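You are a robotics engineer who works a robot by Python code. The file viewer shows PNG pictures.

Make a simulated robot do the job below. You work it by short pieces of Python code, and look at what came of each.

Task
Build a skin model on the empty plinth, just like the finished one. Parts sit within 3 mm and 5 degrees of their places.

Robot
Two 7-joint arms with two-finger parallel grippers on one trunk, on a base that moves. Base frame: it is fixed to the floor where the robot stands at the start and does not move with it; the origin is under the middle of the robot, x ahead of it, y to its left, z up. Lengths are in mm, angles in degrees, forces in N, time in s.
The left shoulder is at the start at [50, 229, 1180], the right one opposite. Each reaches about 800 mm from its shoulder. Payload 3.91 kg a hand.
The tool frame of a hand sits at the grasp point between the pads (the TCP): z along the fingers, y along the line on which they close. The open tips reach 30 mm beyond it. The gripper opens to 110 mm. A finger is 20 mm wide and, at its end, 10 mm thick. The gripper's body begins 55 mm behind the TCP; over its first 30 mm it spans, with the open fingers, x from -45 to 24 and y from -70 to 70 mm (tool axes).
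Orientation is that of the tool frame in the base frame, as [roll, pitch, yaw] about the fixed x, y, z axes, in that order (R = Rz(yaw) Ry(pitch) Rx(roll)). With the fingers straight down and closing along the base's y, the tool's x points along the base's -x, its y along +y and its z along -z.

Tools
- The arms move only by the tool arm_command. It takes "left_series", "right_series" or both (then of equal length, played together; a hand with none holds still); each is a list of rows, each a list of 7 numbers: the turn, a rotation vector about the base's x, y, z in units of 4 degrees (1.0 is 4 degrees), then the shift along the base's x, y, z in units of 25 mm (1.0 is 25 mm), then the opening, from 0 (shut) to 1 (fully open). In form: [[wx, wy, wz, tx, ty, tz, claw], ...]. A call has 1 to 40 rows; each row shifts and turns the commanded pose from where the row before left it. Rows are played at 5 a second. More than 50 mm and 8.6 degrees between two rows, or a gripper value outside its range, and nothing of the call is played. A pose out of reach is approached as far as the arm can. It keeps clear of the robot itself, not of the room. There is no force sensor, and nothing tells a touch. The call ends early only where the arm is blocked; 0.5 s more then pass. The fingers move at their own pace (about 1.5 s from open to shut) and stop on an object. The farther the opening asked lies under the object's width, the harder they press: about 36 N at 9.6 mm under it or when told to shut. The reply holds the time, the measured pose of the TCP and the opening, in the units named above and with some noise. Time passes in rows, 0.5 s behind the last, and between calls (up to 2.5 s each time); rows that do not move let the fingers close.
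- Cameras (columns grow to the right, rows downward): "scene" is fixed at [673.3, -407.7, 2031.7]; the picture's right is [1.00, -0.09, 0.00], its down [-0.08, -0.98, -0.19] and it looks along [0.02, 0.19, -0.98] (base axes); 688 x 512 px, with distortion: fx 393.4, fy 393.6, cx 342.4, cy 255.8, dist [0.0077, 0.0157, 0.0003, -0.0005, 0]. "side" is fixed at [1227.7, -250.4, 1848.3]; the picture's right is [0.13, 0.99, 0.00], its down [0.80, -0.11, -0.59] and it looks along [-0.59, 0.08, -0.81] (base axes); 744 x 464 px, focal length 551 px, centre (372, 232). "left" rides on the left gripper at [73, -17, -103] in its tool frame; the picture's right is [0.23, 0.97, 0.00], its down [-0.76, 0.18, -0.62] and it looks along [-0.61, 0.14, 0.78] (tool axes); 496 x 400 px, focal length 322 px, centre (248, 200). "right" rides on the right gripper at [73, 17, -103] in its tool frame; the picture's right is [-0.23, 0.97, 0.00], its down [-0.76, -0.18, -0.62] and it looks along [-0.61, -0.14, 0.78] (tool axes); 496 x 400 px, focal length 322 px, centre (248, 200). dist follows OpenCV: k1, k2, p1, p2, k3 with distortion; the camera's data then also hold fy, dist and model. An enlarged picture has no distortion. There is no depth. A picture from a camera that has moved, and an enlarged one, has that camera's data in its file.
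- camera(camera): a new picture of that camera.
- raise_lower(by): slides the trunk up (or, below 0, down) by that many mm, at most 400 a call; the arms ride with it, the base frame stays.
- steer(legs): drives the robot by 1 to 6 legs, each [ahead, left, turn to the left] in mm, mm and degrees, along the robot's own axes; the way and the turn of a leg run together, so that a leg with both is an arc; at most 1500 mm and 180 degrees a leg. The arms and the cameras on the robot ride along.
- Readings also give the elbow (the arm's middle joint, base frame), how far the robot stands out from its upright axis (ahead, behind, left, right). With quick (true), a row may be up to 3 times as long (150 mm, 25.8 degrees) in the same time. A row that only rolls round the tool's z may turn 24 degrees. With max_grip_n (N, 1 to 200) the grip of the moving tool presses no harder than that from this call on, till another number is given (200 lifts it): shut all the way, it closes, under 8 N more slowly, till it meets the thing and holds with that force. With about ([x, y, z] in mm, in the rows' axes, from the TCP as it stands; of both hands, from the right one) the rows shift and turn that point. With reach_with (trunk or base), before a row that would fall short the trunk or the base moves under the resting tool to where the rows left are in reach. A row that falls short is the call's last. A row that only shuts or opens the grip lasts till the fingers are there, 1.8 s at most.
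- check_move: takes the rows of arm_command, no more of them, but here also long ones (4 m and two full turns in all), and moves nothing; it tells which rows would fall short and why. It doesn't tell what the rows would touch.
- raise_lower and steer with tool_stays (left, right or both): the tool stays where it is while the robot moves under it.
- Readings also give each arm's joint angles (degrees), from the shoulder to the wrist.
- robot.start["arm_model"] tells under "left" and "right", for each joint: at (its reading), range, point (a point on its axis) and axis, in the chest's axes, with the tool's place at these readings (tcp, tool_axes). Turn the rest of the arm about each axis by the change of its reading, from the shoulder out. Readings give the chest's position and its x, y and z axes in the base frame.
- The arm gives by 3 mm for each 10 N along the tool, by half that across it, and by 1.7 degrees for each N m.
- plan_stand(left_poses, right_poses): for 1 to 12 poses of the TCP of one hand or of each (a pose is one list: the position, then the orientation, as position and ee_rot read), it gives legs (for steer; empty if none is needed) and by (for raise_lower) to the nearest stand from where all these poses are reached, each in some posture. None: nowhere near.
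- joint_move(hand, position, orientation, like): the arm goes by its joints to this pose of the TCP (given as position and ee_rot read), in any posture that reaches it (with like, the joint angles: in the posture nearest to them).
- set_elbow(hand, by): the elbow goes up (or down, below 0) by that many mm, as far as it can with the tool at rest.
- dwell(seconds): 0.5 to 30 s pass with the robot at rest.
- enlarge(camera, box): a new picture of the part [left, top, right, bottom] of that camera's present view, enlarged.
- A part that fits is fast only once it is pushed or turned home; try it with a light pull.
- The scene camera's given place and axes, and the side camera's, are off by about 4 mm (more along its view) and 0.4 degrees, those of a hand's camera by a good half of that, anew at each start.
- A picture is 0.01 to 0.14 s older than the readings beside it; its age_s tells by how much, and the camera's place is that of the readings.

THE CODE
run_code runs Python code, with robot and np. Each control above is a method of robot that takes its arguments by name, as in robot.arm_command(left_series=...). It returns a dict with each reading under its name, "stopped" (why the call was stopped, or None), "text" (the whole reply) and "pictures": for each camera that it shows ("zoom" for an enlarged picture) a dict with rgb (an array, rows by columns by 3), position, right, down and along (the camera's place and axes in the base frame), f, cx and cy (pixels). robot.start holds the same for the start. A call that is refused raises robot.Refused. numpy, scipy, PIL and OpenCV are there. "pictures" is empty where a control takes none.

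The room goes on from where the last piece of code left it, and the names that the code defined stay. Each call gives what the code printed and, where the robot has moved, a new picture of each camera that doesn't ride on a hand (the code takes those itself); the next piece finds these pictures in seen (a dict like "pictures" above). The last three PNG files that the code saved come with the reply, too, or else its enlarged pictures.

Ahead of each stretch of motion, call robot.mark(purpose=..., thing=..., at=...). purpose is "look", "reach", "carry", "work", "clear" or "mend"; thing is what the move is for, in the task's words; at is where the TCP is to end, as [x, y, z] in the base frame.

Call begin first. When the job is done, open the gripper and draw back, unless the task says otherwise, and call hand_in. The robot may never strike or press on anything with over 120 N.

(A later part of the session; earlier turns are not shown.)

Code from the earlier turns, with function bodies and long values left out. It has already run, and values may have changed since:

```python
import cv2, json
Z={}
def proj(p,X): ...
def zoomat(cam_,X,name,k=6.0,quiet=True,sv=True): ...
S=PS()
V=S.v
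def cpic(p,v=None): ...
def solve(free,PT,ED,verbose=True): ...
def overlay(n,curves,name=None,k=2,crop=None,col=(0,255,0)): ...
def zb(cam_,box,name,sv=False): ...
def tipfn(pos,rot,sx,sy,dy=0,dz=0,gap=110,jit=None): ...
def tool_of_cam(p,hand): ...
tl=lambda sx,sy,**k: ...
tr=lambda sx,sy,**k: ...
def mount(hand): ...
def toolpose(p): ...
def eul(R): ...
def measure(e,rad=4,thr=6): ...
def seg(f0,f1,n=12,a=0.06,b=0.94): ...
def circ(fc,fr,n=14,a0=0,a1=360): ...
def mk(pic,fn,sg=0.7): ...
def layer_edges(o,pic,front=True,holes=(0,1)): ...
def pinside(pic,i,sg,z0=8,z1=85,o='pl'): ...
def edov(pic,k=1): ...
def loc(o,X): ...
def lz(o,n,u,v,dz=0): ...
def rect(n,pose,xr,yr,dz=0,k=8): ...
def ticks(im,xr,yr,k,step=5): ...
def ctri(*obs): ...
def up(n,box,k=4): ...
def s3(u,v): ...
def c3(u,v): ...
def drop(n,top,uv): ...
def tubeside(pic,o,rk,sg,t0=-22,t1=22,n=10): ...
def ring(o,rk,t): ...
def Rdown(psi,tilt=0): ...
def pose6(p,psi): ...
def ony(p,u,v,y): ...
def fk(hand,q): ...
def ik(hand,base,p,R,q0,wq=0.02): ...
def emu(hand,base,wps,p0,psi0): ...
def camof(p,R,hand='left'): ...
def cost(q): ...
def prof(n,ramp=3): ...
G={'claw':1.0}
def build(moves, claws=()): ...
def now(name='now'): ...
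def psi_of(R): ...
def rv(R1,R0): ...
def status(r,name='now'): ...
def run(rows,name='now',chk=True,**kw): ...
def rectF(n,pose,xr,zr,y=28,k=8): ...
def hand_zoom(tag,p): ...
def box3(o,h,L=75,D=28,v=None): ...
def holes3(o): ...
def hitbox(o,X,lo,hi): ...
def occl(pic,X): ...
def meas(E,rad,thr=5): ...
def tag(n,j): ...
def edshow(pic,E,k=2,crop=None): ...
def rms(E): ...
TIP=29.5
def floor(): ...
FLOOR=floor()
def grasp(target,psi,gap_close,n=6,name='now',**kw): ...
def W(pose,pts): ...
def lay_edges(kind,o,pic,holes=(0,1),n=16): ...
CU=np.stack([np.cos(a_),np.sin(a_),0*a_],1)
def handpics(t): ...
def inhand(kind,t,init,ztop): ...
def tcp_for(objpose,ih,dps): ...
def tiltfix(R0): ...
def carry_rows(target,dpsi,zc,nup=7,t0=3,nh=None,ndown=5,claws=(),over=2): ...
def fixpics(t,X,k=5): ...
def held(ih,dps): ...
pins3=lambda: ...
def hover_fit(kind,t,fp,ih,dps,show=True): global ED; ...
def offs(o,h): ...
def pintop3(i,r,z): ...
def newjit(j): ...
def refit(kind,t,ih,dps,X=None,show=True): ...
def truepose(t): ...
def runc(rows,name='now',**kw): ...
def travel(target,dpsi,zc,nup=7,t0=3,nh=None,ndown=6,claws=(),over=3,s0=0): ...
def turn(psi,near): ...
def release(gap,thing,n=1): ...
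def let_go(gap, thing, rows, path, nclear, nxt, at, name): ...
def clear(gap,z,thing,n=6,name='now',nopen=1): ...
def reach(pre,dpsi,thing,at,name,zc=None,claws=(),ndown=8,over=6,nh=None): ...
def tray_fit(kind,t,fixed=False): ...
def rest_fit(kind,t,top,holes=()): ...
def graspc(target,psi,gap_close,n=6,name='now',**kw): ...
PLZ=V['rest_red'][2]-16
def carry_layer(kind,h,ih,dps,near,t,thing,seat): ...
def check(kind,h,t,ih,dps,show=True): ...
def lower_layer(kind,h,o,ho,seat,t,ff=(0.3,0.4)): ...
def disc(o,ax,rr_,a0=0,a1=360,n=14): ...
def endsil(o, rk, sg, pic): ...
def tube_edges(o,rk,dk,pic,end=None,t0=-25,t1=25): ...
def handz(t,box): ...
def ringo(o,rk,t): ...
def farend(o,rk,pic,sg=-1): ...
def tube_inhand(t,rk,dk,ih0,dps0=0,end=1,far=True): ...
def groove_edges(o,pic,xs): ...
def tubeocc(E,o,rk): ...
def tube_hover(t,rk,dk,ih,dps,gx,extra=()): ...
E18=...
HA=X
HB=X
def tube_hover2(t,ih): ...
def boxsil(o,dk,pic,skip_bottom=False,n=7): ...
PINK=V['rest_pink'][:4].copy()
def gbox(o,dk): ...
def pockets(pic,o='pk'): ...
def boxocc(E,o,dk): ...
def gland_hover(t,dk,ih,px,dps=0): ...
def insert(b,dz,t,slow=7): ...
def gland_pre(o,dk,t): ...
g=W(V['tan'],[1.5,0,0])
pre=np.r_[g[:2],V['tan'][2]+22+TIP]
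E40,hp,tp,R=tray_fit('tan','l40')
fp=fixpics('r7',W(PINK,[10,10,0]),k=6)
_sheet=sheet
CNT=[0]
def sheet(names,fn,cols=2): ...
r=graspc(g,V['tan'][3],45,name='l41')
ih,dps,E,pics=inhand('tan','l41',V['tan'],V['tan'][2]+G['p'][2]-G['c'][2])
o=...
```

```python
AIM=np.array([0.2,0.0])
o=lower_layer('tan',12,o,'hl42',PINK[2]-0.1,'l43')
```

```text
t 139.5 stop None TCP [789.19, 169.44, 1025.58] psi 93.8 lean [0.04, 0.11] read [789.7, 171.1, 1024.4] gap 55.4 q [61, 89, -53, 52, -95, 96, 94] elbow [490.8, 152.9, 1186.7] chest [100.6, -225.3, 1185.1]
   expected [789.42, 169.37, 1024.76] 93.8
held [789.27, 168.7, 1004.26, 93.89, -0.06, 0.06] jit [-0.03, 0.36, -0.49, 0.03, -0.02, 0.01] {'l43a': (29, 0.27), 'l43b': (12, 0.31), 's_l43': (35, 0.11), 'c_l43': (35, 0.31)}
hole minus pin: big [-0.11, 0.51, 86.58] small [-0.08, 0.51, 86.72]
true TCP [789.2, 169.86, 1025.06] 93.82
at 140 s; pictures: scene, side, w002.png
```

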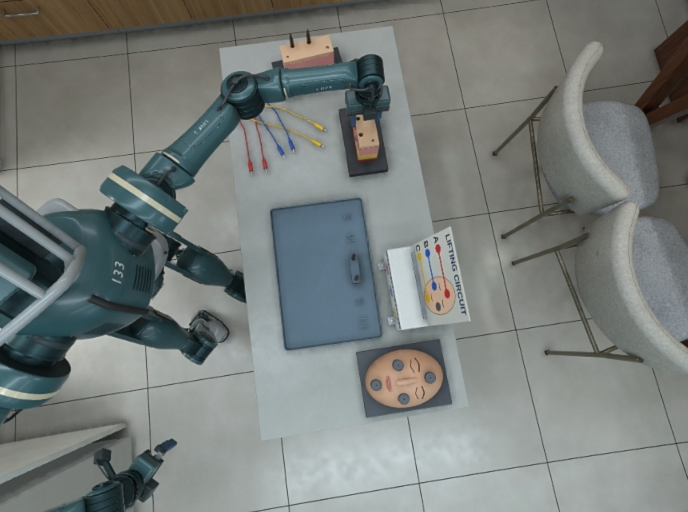

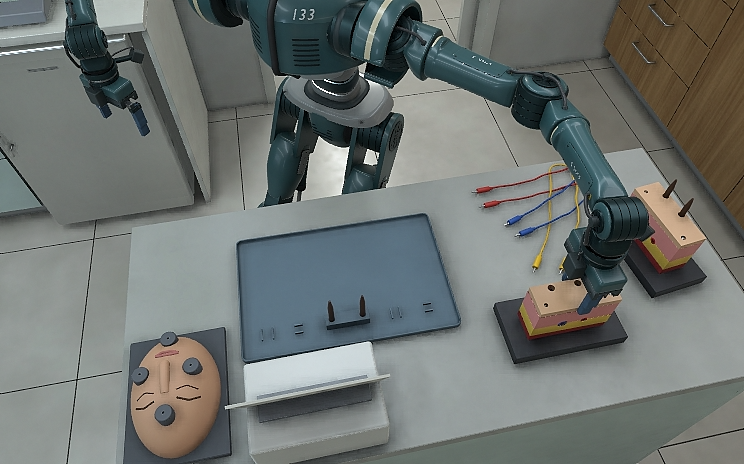

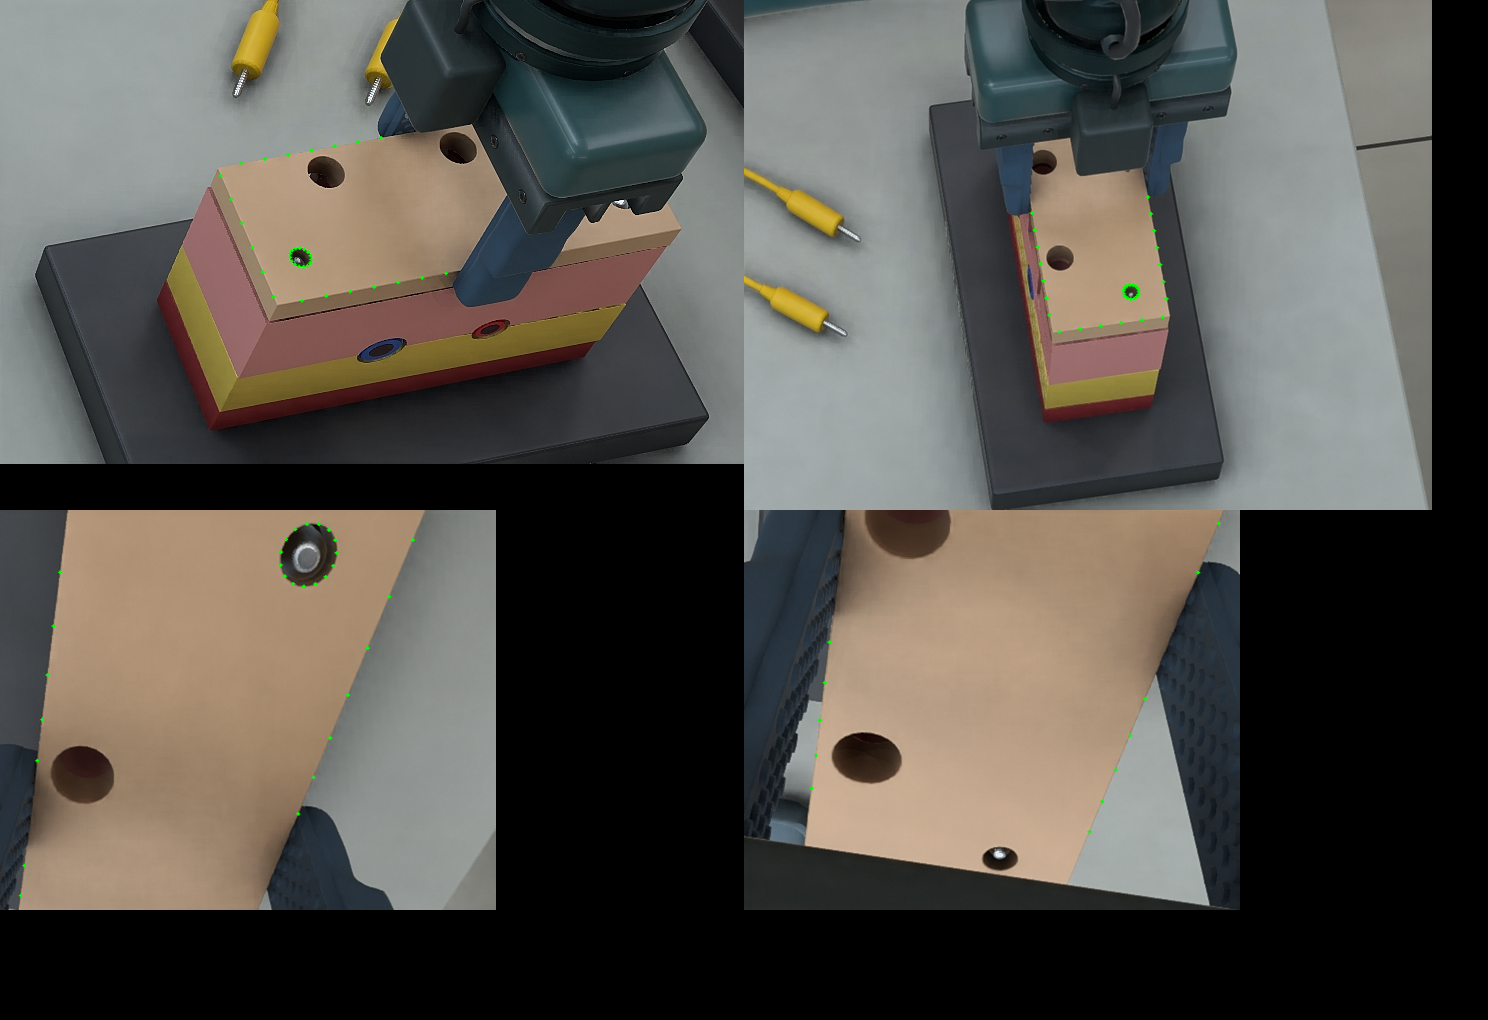

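```python
r=clear(66,1062,'tan top layer',n=4)
S.add('hrad',[5.5],.4)
def hairsil(o,pic,z0,z1,n=10):
    # o: pose of the hair's foot centre, axis = local z
    c=cpic(Z[pic])['position']; t=np.linspace(z0,z1,n)[:,None]; E=[]
    for sg in(-1,1):
        def f(v,sg=sg):
            b=v[o][:3]; ax=W(v[o],[0,0,1])-b; nn=np.cross(ax,b-c); nn/=np.linalg.norm(nn)
            return b+sg*nn*v['hrad'][0]+t*ax
        E.append(mk(pic,f))
    return E
def hairtip(o): return lambda v: W(v[o],[0,0,87.6])
for o_,X in(('hA',HA),('hB',HB)): S.add(o_,[X[0],X[1],FLOOR,0,0,0],[1,1,.3,.001,1,1])
zoomat('side',[727,-232,930],'s_h',sv=False); zoomat('scene',[727,-232,930],'c_h',sv=False)
EH=sum([hairsil(o_,p,24,62) for o_ in('hA','hB') for p in('s_h','c_h','l18a')],[])
for rad in(6,3,2): meas(EH+E18,rad,3); solve(['hA','hB','hrad','jl18'],[],EH+E18,rad==2)
print(rms(EH))
gA=W(V['hA'],[0,0,46]); pre=np.r_[gA[:2],972+10+TIP]
r=reach(pre,turn(93,0),'first hair',[pre[0],pre[1],gA[2]+TIP],'l44',claws=[(1,7,24)],ndown=6,over=3)
Et,fp=rest_fit('tan','r8',PLZ+98,(0,1))
def hair_pre(o,t):
    j=newjit('j'+t); zb('left',[190,20,390,181],t+'a'); tag(t+'a',j)
    E=hairsil(o,t+'a',24,62,14)
    c=cpic(Z[t+'a']); print('tip at',proj(c,hairtip(o)(V)))
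    for rad in(10,4,3): meas(E,rad,3); solve([j],[],E,False)
    tp,R=truepose(t); print('true TCP',np.round(tp,2).tolist(),round(psi_of(R),2),rms(E)); return tp,R,E
tp,R,E=hair_pre('hA','l44')
sheet([edshow('l44a',E,1),'l44']+[edshow(p,Et,1) for p in fp],'')
```

```text
t 141.2 stop None TCP [788.93, 169.99, 1062.77] psi 93.81 lean [0.07, -0.04] read [788.7, 170.5, 1062.9] gap 66.8 q [66, 87, -48, 51, -103, 103, 93] elbow [495.1, 150.7, 1185.6] chest [100.5, -225.4, 1185.1]
   expected [789.2, 169.86, 1062.0] 93.82
hA [726.0, -202.24, 884.15, 0.0, 0.13, 0.21] +- [0.4, 0.13, 0.3, 0.0, 0.15, 0.45]
hB [729.0, -262.27, 884.16, 0.0, 0.07, 0.27] +- [0.22, 0.2, 0.3, 0.0, 0.25, 0.26]
hrad [5.31] +- [0.02]
jl18 [-1.03, -0.09, -0.56, 0.12, 0.08, -0.02] +- [0.19, 0.19, 0.29, 0.07, 0.09, 0.04]
cost 35.5 n 186
{'s_h': (38, 0.43), 'c_h': (33, 0.72), 'l18a': (37, 0.53)}
t 144.8 stop None TCP [724.55, -202.84, 1011.7] psi 93.04 lean [0.11, 0.11] read [725.2, -202.2, 1011.5] gap 24.1 q [68, 63, -57, 89, -101, 102, 154] elbow [564.9, 41.2, 1142.0] chest [100.2, -224.8, 1189.8]
   expected [726.17, -202.34, 1011.5] 93.0
tan rests at [789.33, 168.75, 1003.63, 93.93, -0.28, 0.0] local [0.57, 0.01, 98.0] {'s_r8': (74, 0.16), 'c_r8': (74, 0.25)}
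tip at [156.8 306.8]
true TCP [725.91, -203.18, 1011.74] 93.06 {'l44a': (27, 0.79)}
at 145 s; pictures: scene, side, w003.png
```

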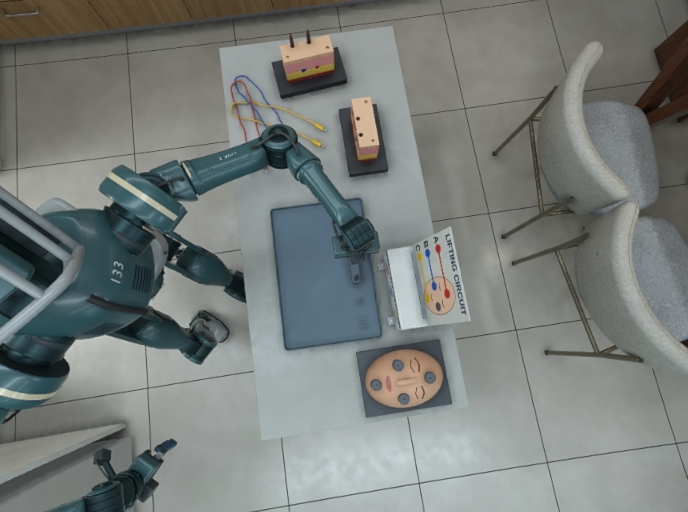

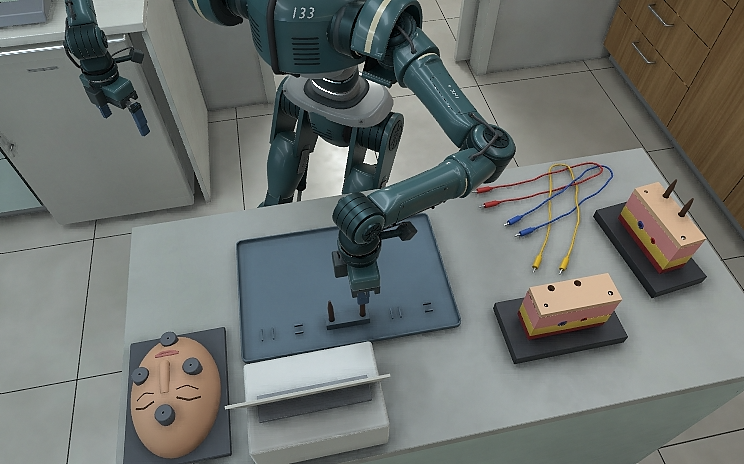

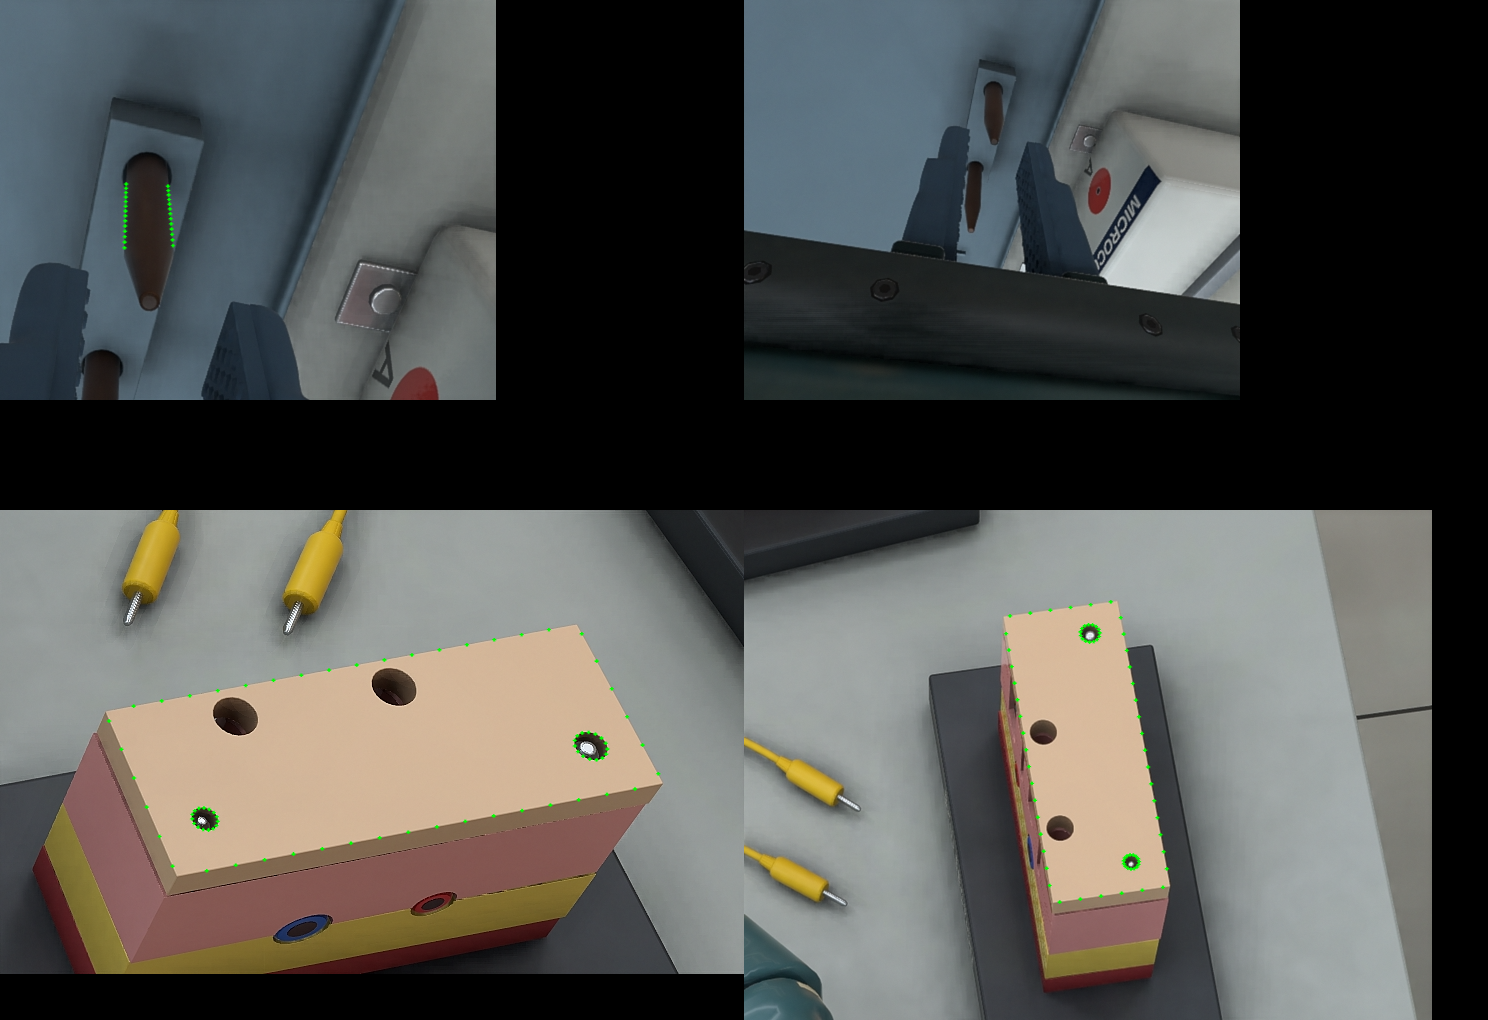

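```python
TAN=V['rest_tan'][:4].copy(); V['tn']=V['rest_tan'].copy()
G['c'],G['psi']=np.array([725.8,-202.7,1011.6]),93.04
def hair_target(px): return (W(TAN,[px,18.5,0])+W(PINK,[px,18.5,TAN[2]-PINK[2]])*1.5)/2.5
def hair_carry(o,px,t,thing,zc=1100):
    g=W(V[o],[0,0,46]); g[2]+=TIP
    r=graspc(g,G['psi'],3,n=7,name=t+'g')
    if not 8<r['left_finger_gap']<12.5: print('no grip'); return
    G['c']=(G['c']+G['p']+np.array(r['left_position']))/3
    hov=hair_target(px)+[0,0,4+46+TIP]
    rows,path=travel(hov,turn(TAN[3],0),zc,nup=8,t0=4,ndown=4,over=2); print(path[2:10:2],path[-8::2])
    robot.mark(purpose='carry',thing=thing,at=[float(hov[0]),float(hov[1]),float(hov[2]-42)])
    return runc(rows,t)
def tanholes(pic):
    return [mk(pic,(lambda x:lambda v:W(v['tn'],np.array([x,18.5,0])+6.6*CU))(x)) for x in(12,-38)]
def hair_hover(t,px,foot=75.5,z0=14,show=True):
    o='h'+t; j=newjit('j'+t)
    for sfx,box in(('a',[170,0,420,202]),('b',[190,40,340,161]),('c',[190,140,340,261])): zb('left',box,t+sfx); tag(t+sfx,j)
    fp=fixpics(t,W(TAN,[px,10,20]),k=6)
    S.add(o,np.r_[G['p']+G['R']@[0,0,foot],0,0,0],[1.5,1.5,.01,.001,1,1])
    Ey=lay_edges('tan','tn',t+'a',(0,))+tanholes(t+'a')
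    def occ():
        for e in Ey:
            X=e['fn'](V); e['ok']&=~hitbox(cpic(Z[e['pic']])['position']-V[o][:3],X-V[o][:3],[-7,-7,-1],[7,7,88])
    for rad in(7,3): meas(Ey,rad); occ(); solve([j],[],Ey,False)
    tp,R=truepose(t); S.add(o,np.r_[tp+R@[0,0,foot],0,0,0],[1,1.5,.01,.001,1,1])
    Eg=sum([hairsil(o,p,z0,44,12) for p in[t+'b']+fp],[])+hairsil(o,t+'c',52,64,5)
    for rad in(7,3,2.5): meas(Eg,rad,3); meas(Ey,2.5); occ(); solve([o,j],[],Eg+Ey,False)
    tp,R=truepose(t); b=V[o][:3]-hair_target(px)
    print('foot minus hole (world)',np.round(b,2).tolist(),'tilts',np.round(V[o][4:],2).tolist(),rms(Eg+Ey))
    print('true TCP',np.round(tp,2).tolist(),round(psi_of(R),2),'in hand',np.round(R.T@(V[o][:3]-tp),2).tolist())
    if show: sheet([edshow(p,Eg+Ey,2)[150:750,450:1150] for p in fp]+[cv2.resize(edshow(p,Eg+Ey,2),(744,600)) for p in[t+'a',t+'b']],'')
    return b,tp,R
r=hair_carry('hA',12,'l45','first hair into the far hole of the top layer')
b,tp,R=hair_hover('l45',12)
```

```text
t 147.4 stop None TCP [727.98, -202.92, 960.05] psi 93.06 lean [0.0, 0.12] read [726.6, -202.0, 959.5] gap 9.5 q [62, 62, -59, 88, -103, 96, 153] elbow [558.2, 45.0, 1124.4] chest [100.2, -224.8, 1189.8]
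   expected [726.17, -202.34, 959.65] 93.04
[[ 726.9 -202.4 1003.7]
 [ 727.5 -197.6 1056.1]
 [ 733.9 -140.7 1096.5]
 [ 742.3  -66.9 1100. ]] [[ 754.8   43.7 1100. ]
 [ 763.2  117.4 1100. ]
 [ 769.6  174.3 1098.2]
 [ 770.2  179.1 1084.9]]
t 151.5 stop None TCP [771.81, 180.34, 1083.87] psi 93.92 lean [-0.13, 0.14] read [770.3, 178.6, 1083.5] gap 9.5 q [74, 91, -54, 55, -101, 106, 94] elbow [482.4, 159.7, 1194.4] chest [101.0, -225.2, 1184.4]
   expected [770.18, 179.14, 1083.13] 93.93
foot minus hole (world) [0.39, 0.52, 3.91] tilts [-0.13, -0.31] {'l45b': (13, 0.37), 's_l45': (14, 0.08), 'c_l45': (16, 0.25), 'l45c': (4, 0.58), 'l45a': (36, 0.38)}
true TCP [770.47, 179.12, 1082.9] 93.9 in hand [0.38, 0.34, 75.35]
at 152 s; pictures: scene, side, w004.png
```

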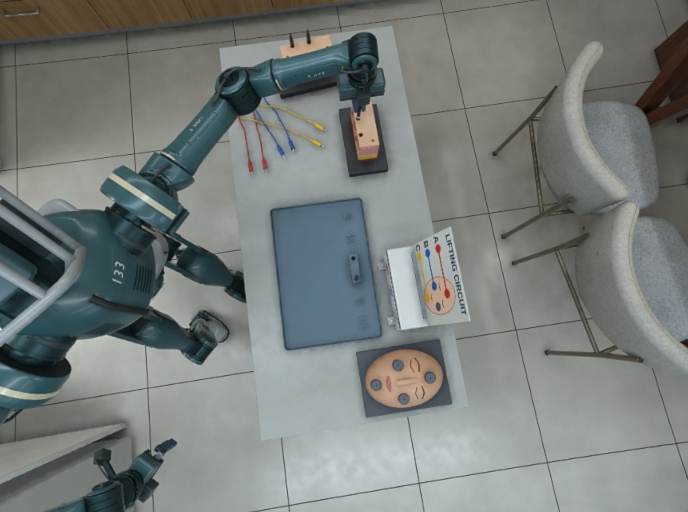

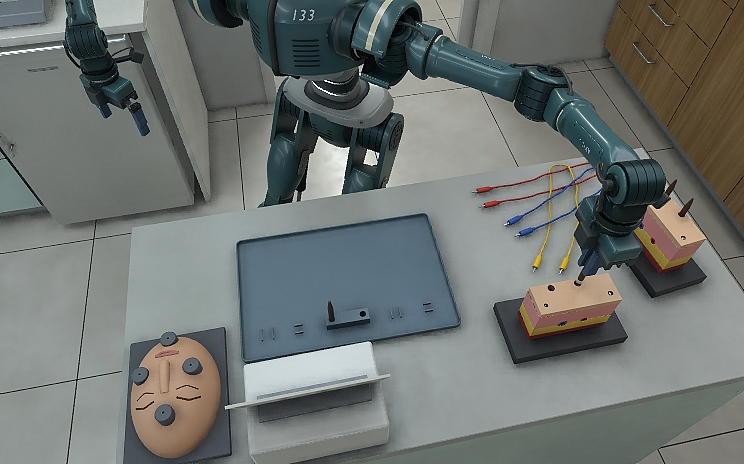

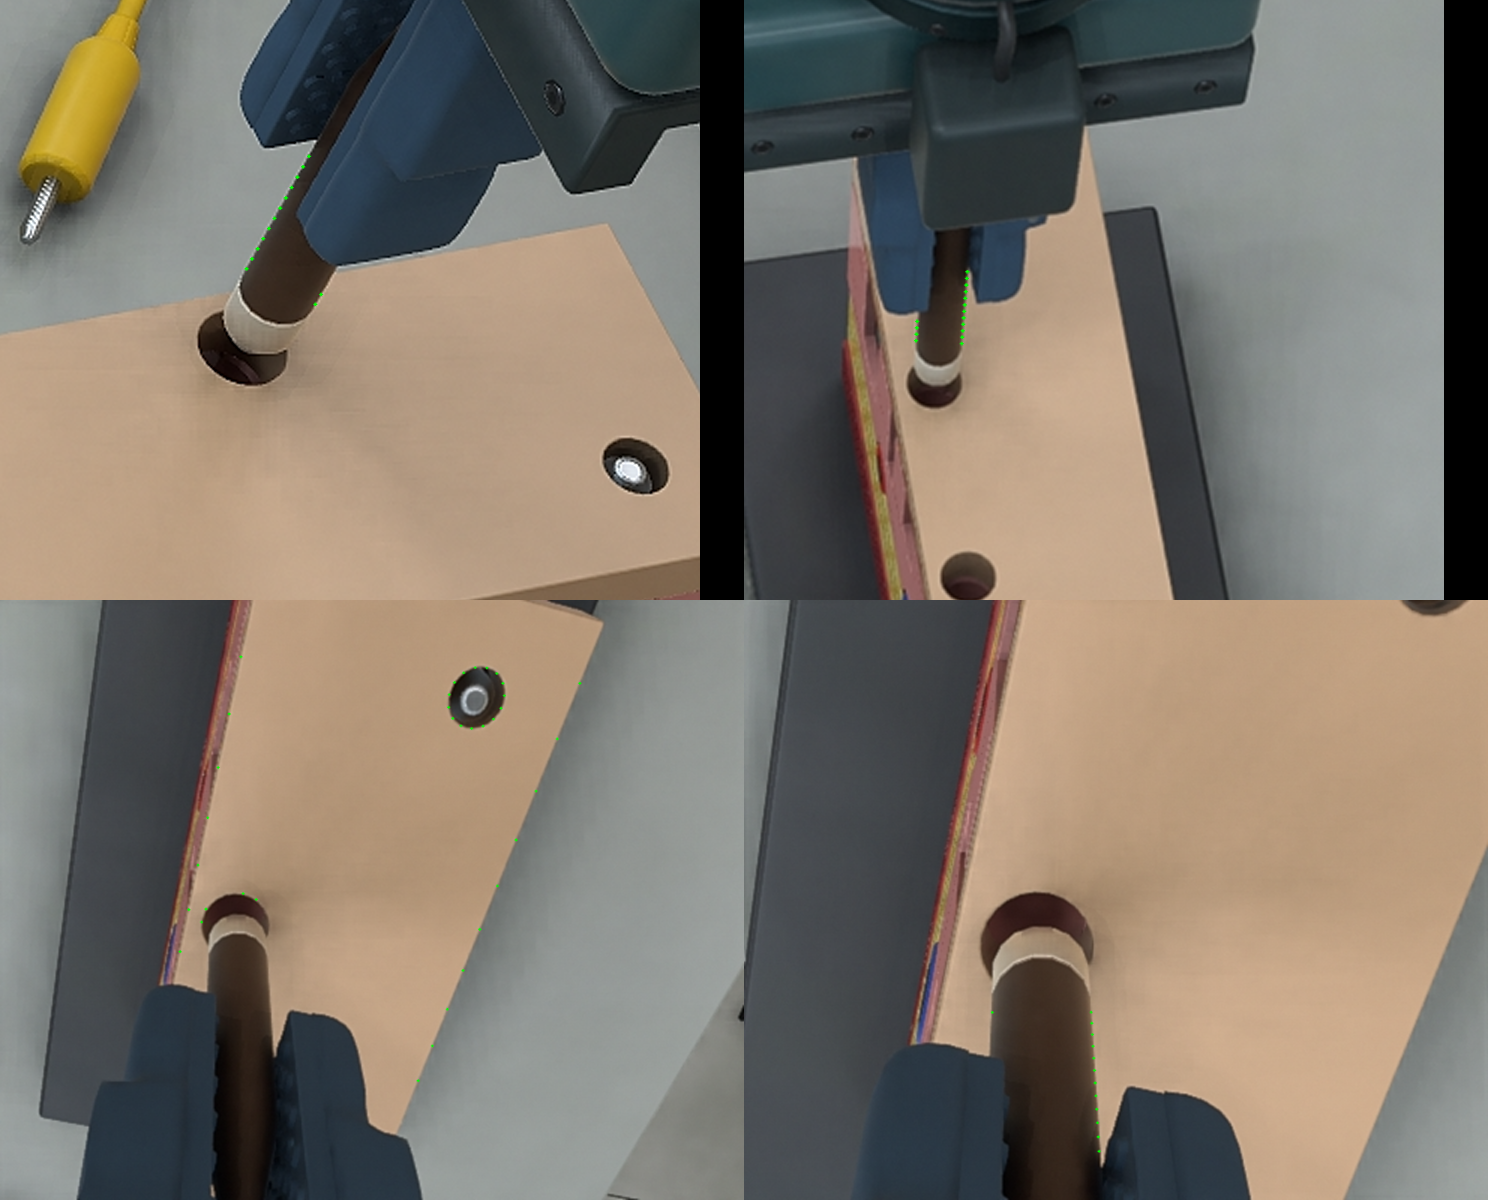

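```python
G['c'],G['psi']=tp,psi_of(R)
def hair_in(b,t,k=0.8):
    dz=-(b[2]+38-0.6)
    return runc(build([(0,2,[-k*b[0],-k*b[1],0],None),(0,10,[0,0,-22],None),(8,6,[0,0,dz+22],None)]),t)
r=hair_in(b,'l46')
b2,tp,R=hair_hover('l46',12,z0=40)
a=np.asarray(Z['l45c']['rgb']).astype('uint8'); c_=np.asarray(Z['l46c']['rgb']).astype('uint8'); sheet([a,c_],'')
```

```text
t 154.6 stop None TCP [770.54, 179.99, 1041.38] psi 93.99 lean [-0.17, 0.2] read [769.4, 179.9, 1042.1] gap 9.5 q [68, 94, -61, 58, -93, 97, 96] elbow [471.3, 170.7, 1194.6] chest [101.0, -225.2, 1184.4]
   expected [770.16, 178.7, 1041.58] 93.9
foot minus hole (world) [-0.43, -0.63, -37.85] tilts [0.05, 0.2] {'l46b': (8, 0.12), 's_l46': (11, 0.59), 'c_l46': (1, 0.98), 'l46c': (3, 0.15), 'l46a': (33, 0.48)}
true TCP [769.96, 178.64, 1041.2] 94.03 in hand [-0.32, -0.03, 75.42]
at 155 s; pictures: scene, side, w005.png, w006.png
```

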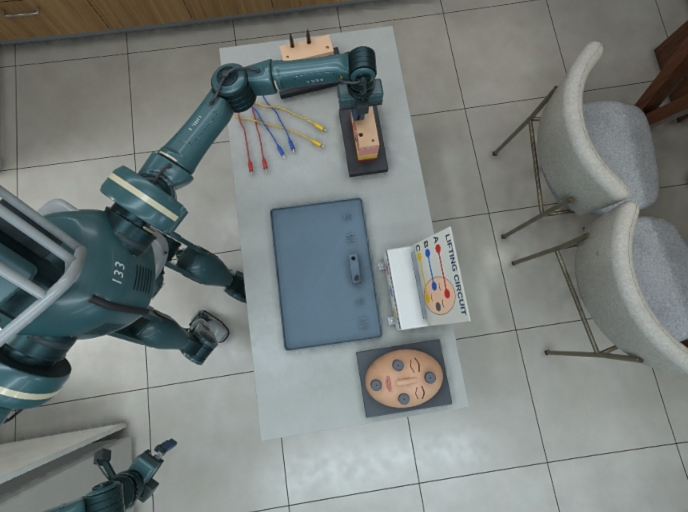

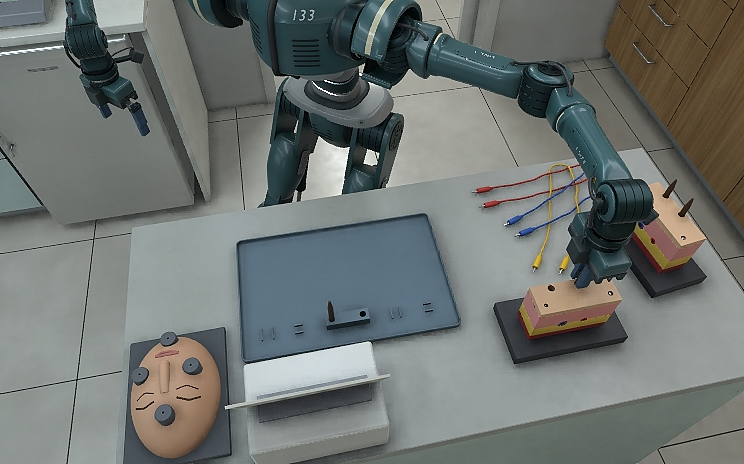

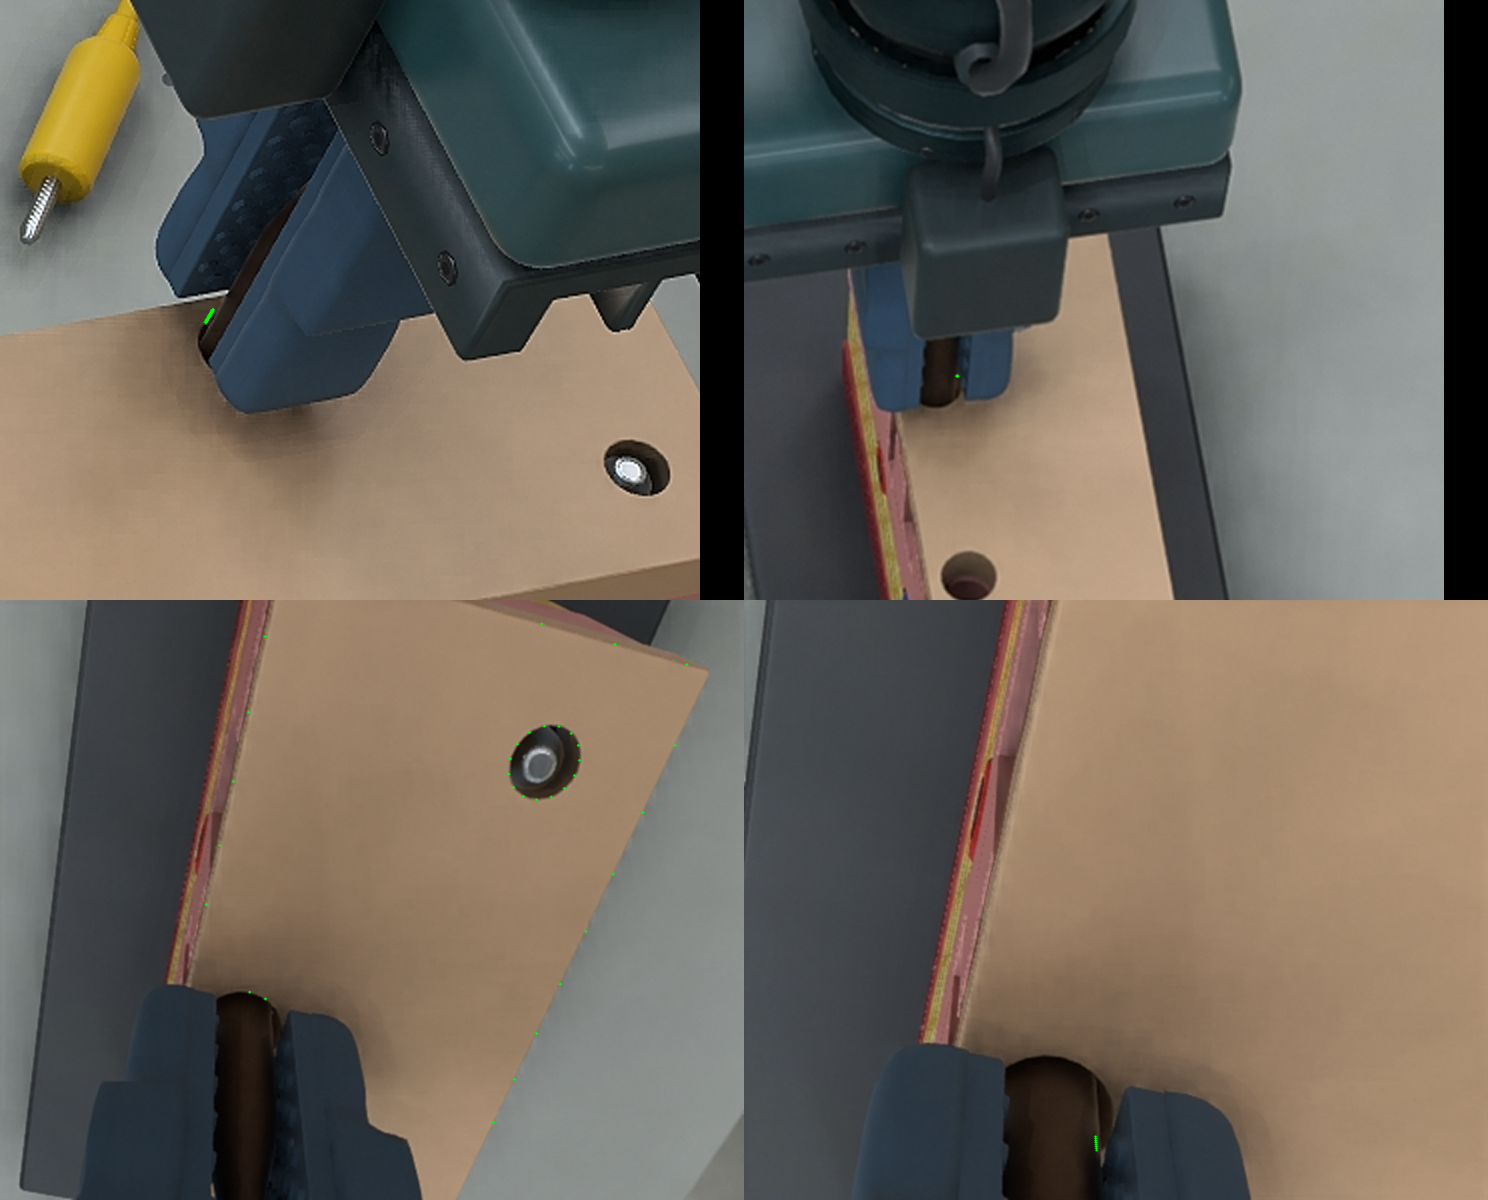

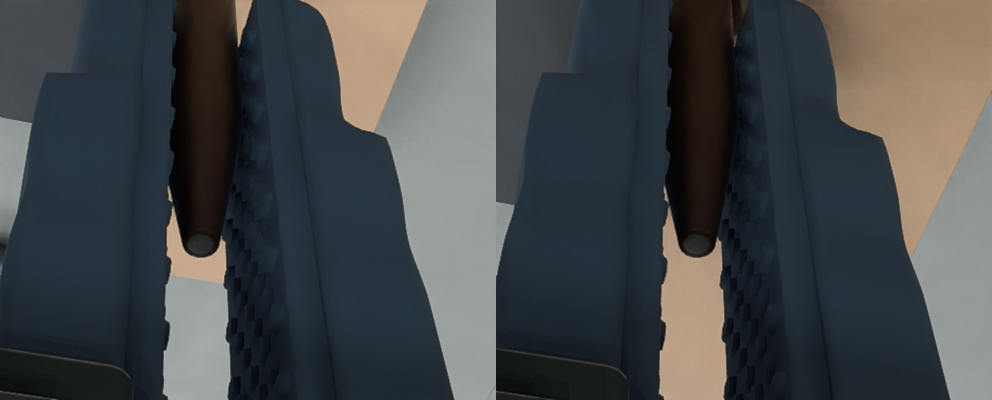

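```python
G['c'],G['psi']=tp,psi_of(R)
r=clear(24,1096,'first hair',n=5,nopen=2)
gB=W(V['hB'],[0,0,46]); pre=np.r_[gB[:2],972+10+TIP]
r=reach(pre,turn(93,0),'second hair',[pre[0],pre[1],gB[2]+TIP],'l47',ndown=7,over=4)
Et,fp=rest_fit('tan','r9',PLZ+98,(0,1)); TAN=V['rest_tan'][:4].copy(); V['tn']=V['rest_tan'].copy()
tp,R,E=hair_pre('hB','l47')
zoomat('side',W(TAN,[0,15,20]),'s_f1',sv=False); zoomat('scene',W(TAN,[0,15,20]),'c_f1',sv=False)
X=W(TAN,[12,18.5,49.6]); print([proj(cpic(Z[p]),X) for p in('s_f1','c_f1')])
sheet([edshow('l47a',E,1),'l47']+[overlay(p,[X],k=1) for p in('s_f1','c_f1')],'')
```

```text
t 156.8 stop None TCP [770.08, 179.53, 1096.74] psi 94.05 lean [-0.07, 0.11] read [769.6, 179.7, 1097.1] gap 23.6 q [74, 90, -50, 54, -104, 109, 94] elbow [483.7, 157.6, 1195.0] chest [101.0, -225.2, 1184.4]
   expected [769.96, 178.64, 1096.0] 94.03
t 160.6 stop None TCP [729.56, -262.07, 1010.88] psi 93.11 lean [0.02, 0.02] read [728.2, -261.7, 1012.3] gap 23.6 q [77, 54, -68, 82, -99, 100, 157] elbow [581.2, -1.2, 1154.5] chest [99.3, -225.7, 1192.0]
   expected [729.21, -262.33, 1011.5] 93.0
tan rests at [789.55, 168.82, 1003.63, 93.85, -0.29, 0.01] local [0.63, -0.21, 98.01] {'s_r9': (73, 0.21), 'c_r9': (73, 0.21)}
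tip at [146.7 309.4]
true TCP [729.08, -261.77, 1010.86] 93.1 {'l47a': (26, 0.4)}
[array([440.2, 164.9]), array([330.9, 184.3])]
at 161 s; pictures: scene, side, w007.png
```

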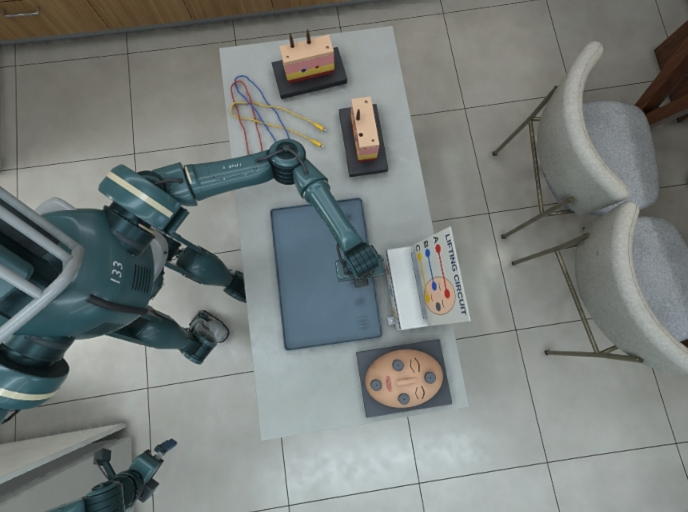

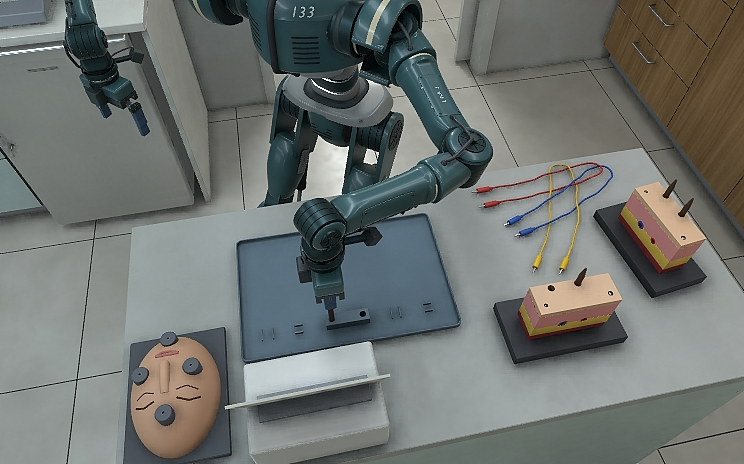

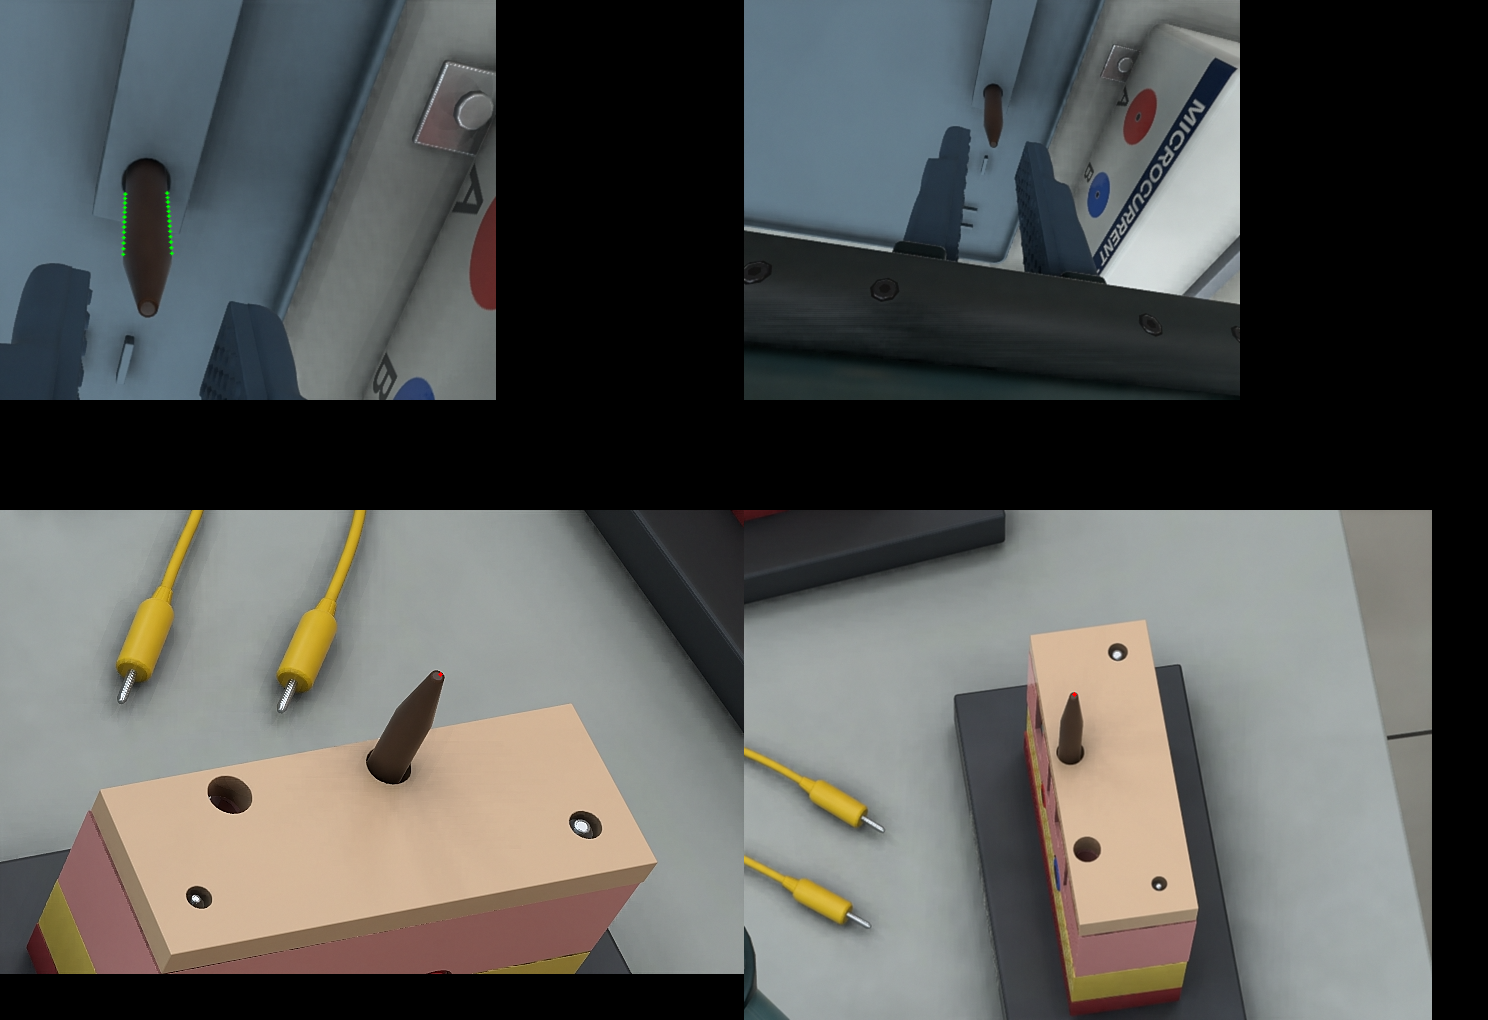

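```python
G['c'],G['psi']=np.array([729.1,-261.9,1011.3]),93.1
r=hair_carry('hB',-38,'l48','second hair into the near hole of the top layer')
b,tp,R=hair_hover('l48',-38)
```

```text
t 163.2 stop None TCP [729.2, -261.69, 959.28] psi 93.08 lean [-0.0, 0.02] read [729.2, -261.1, 959.6] gap 9.7 q [71, 54, -69, 82, -102, 94, 156] elbow [578.1, -1.4, 1131.0] chest [99.3, -225.8, 1192.0]
   expected [729.21, -262.33, 959.66] 93.1
[[ 729.2 -261.7 1003.5]
 [ 729.8 -256.7 1056. ]
 [ 736.4 -198.4 1096.5]
 [ 745.  -122.9 1100. ]] [[ 757.8   -9.5 1100. ]
 [ 766.4   66.  1100. ]
 [ 773.1  124.3 1098.2]
 [ 773.6  129.3 1084.9]]
t 167.2 stop None TCP [774.28, 130.1, 1084.16] psi 93.61 lean [-0.16, -0.1] read [773.6, 130.1, 1084.7] gap 9.7 q [77, 91, -60, 63, -98, 105, 103] elbow [482.2, 155.9, 1199.7] chest [99.4, -225.7, 1192.0]
   expected [773.62, 129.29, 1083.13] 93.85
foot minus hole (world) [-0.11, 0.41, 4.97] tilts [0.04, -0.29] {'l48b': (13, 0.49), 's_l48': (13, 0.22), 'c_l48': (15, 0.83), 'l48c': (4, 0.96), 'l48a': (27, 0.3)}
true TCP [773.35, 130.07, 1084.1] 93.57 in hand [-0.29, 0.35, 75.5]
at 167 s; pictures: scene, side, w008.png
```

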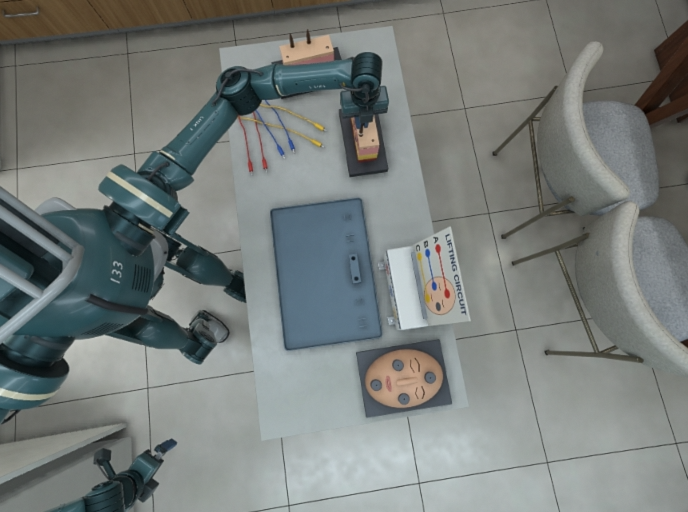

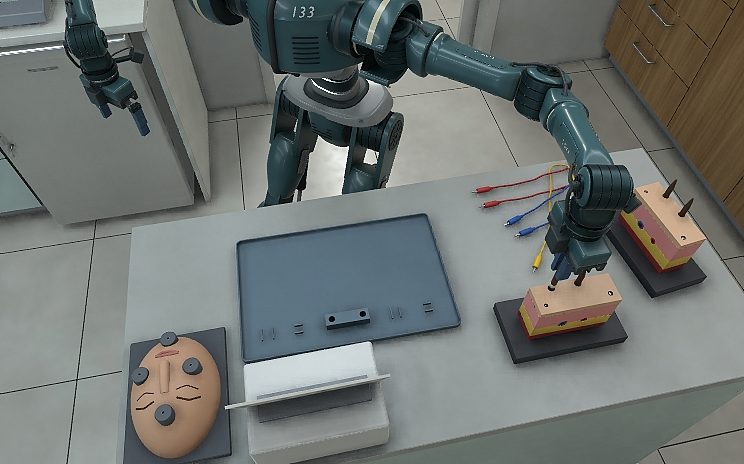

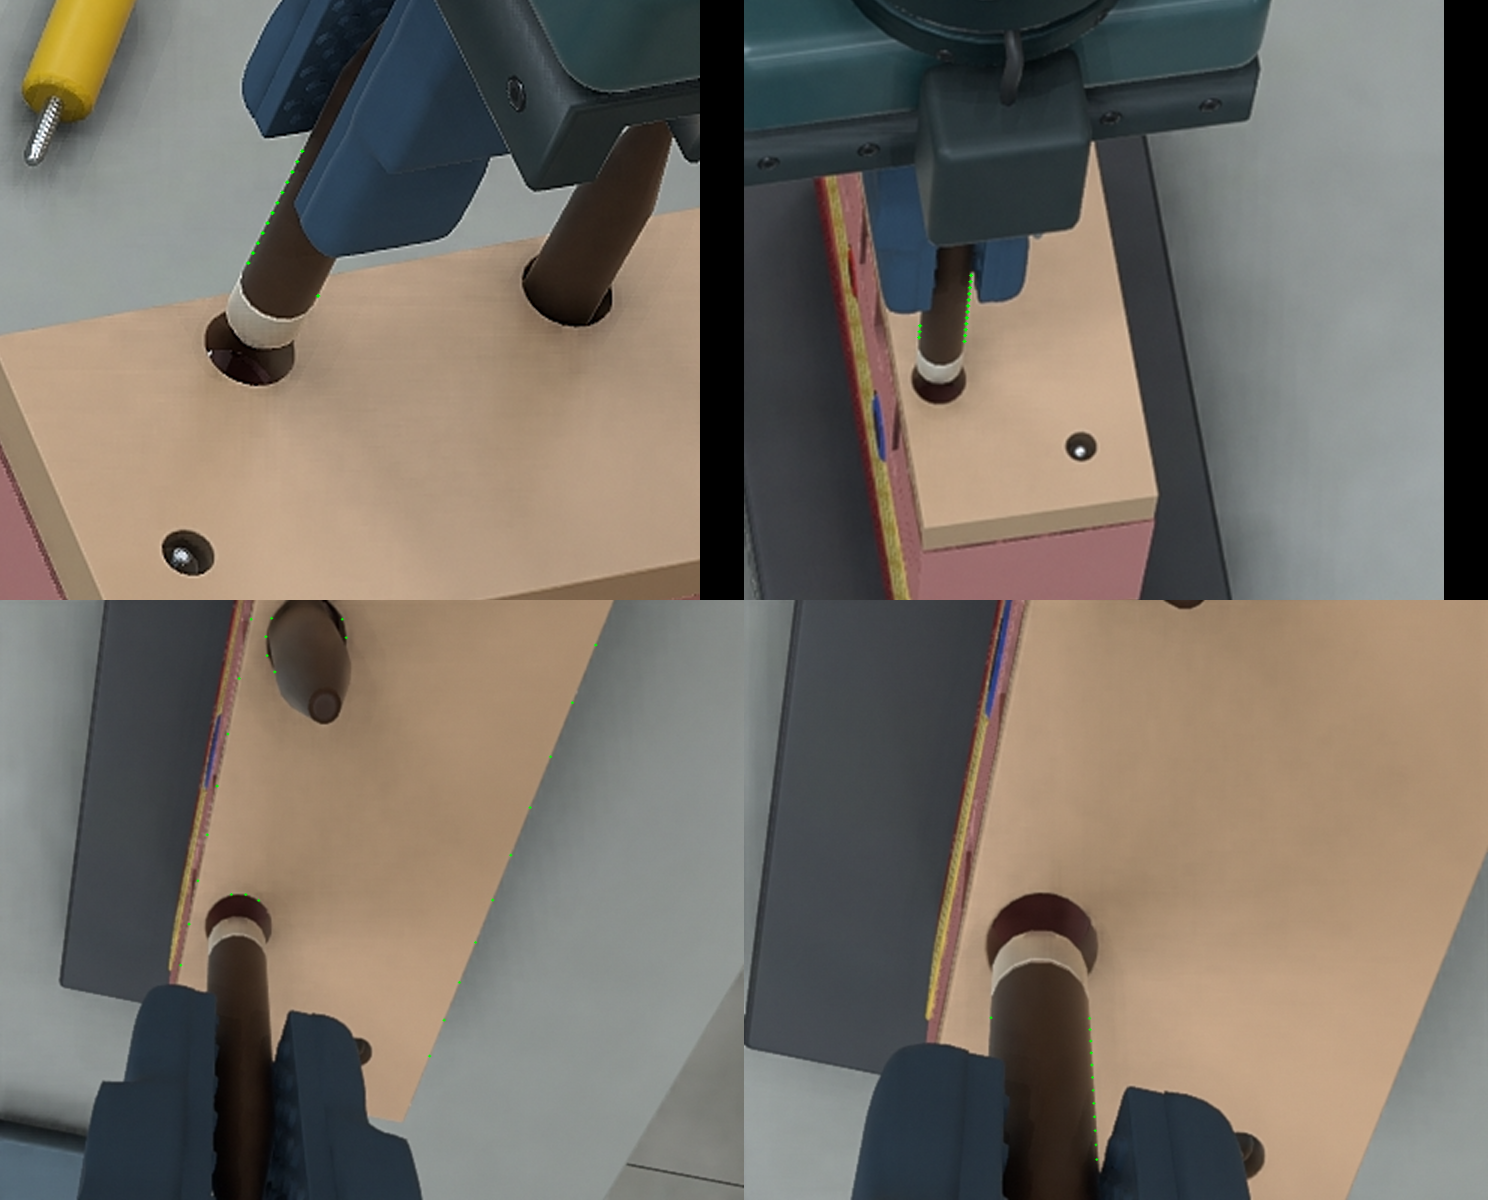

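```python
G['c'],G['psi']=tp,psi_of(R)
r=hair_in(b,'l49',0.7)
b2,tp,R=hair_hover('l49',-38,z0=40,show=False)
sheet(['l48c','l49c','l49a'],'',3)
```

```text
t 170.2 stop None TCP [773.23, 129.4, 1042.31] psi 93.61 lean [-0.13, -0.04] read [772.8, 130.1, 1042.3] gap 9.7 q [72, 92, -65, 65, -92, 97, 104] elbow [477.4, 164.3, 1196.6] chest [99.3, -225.8, 1192.0]
   expected [773.42, 129.79, 1041.74] 93.57
foot minus hole (world) [-0.31, -0.82, -37.43] tilts [0.39, -0.47] {'l49b': (2, 0.54), 's_l49': (4, 0.24), 'c_l49': (6, 0.23), 'l49a': (28, 0.6)}
true TCP [773.79, 129.15, 1041.5] 93.61 in hand [-0.66, -0.37, 75.29]
at 170 s; pictures: scene, side, w009.png
```

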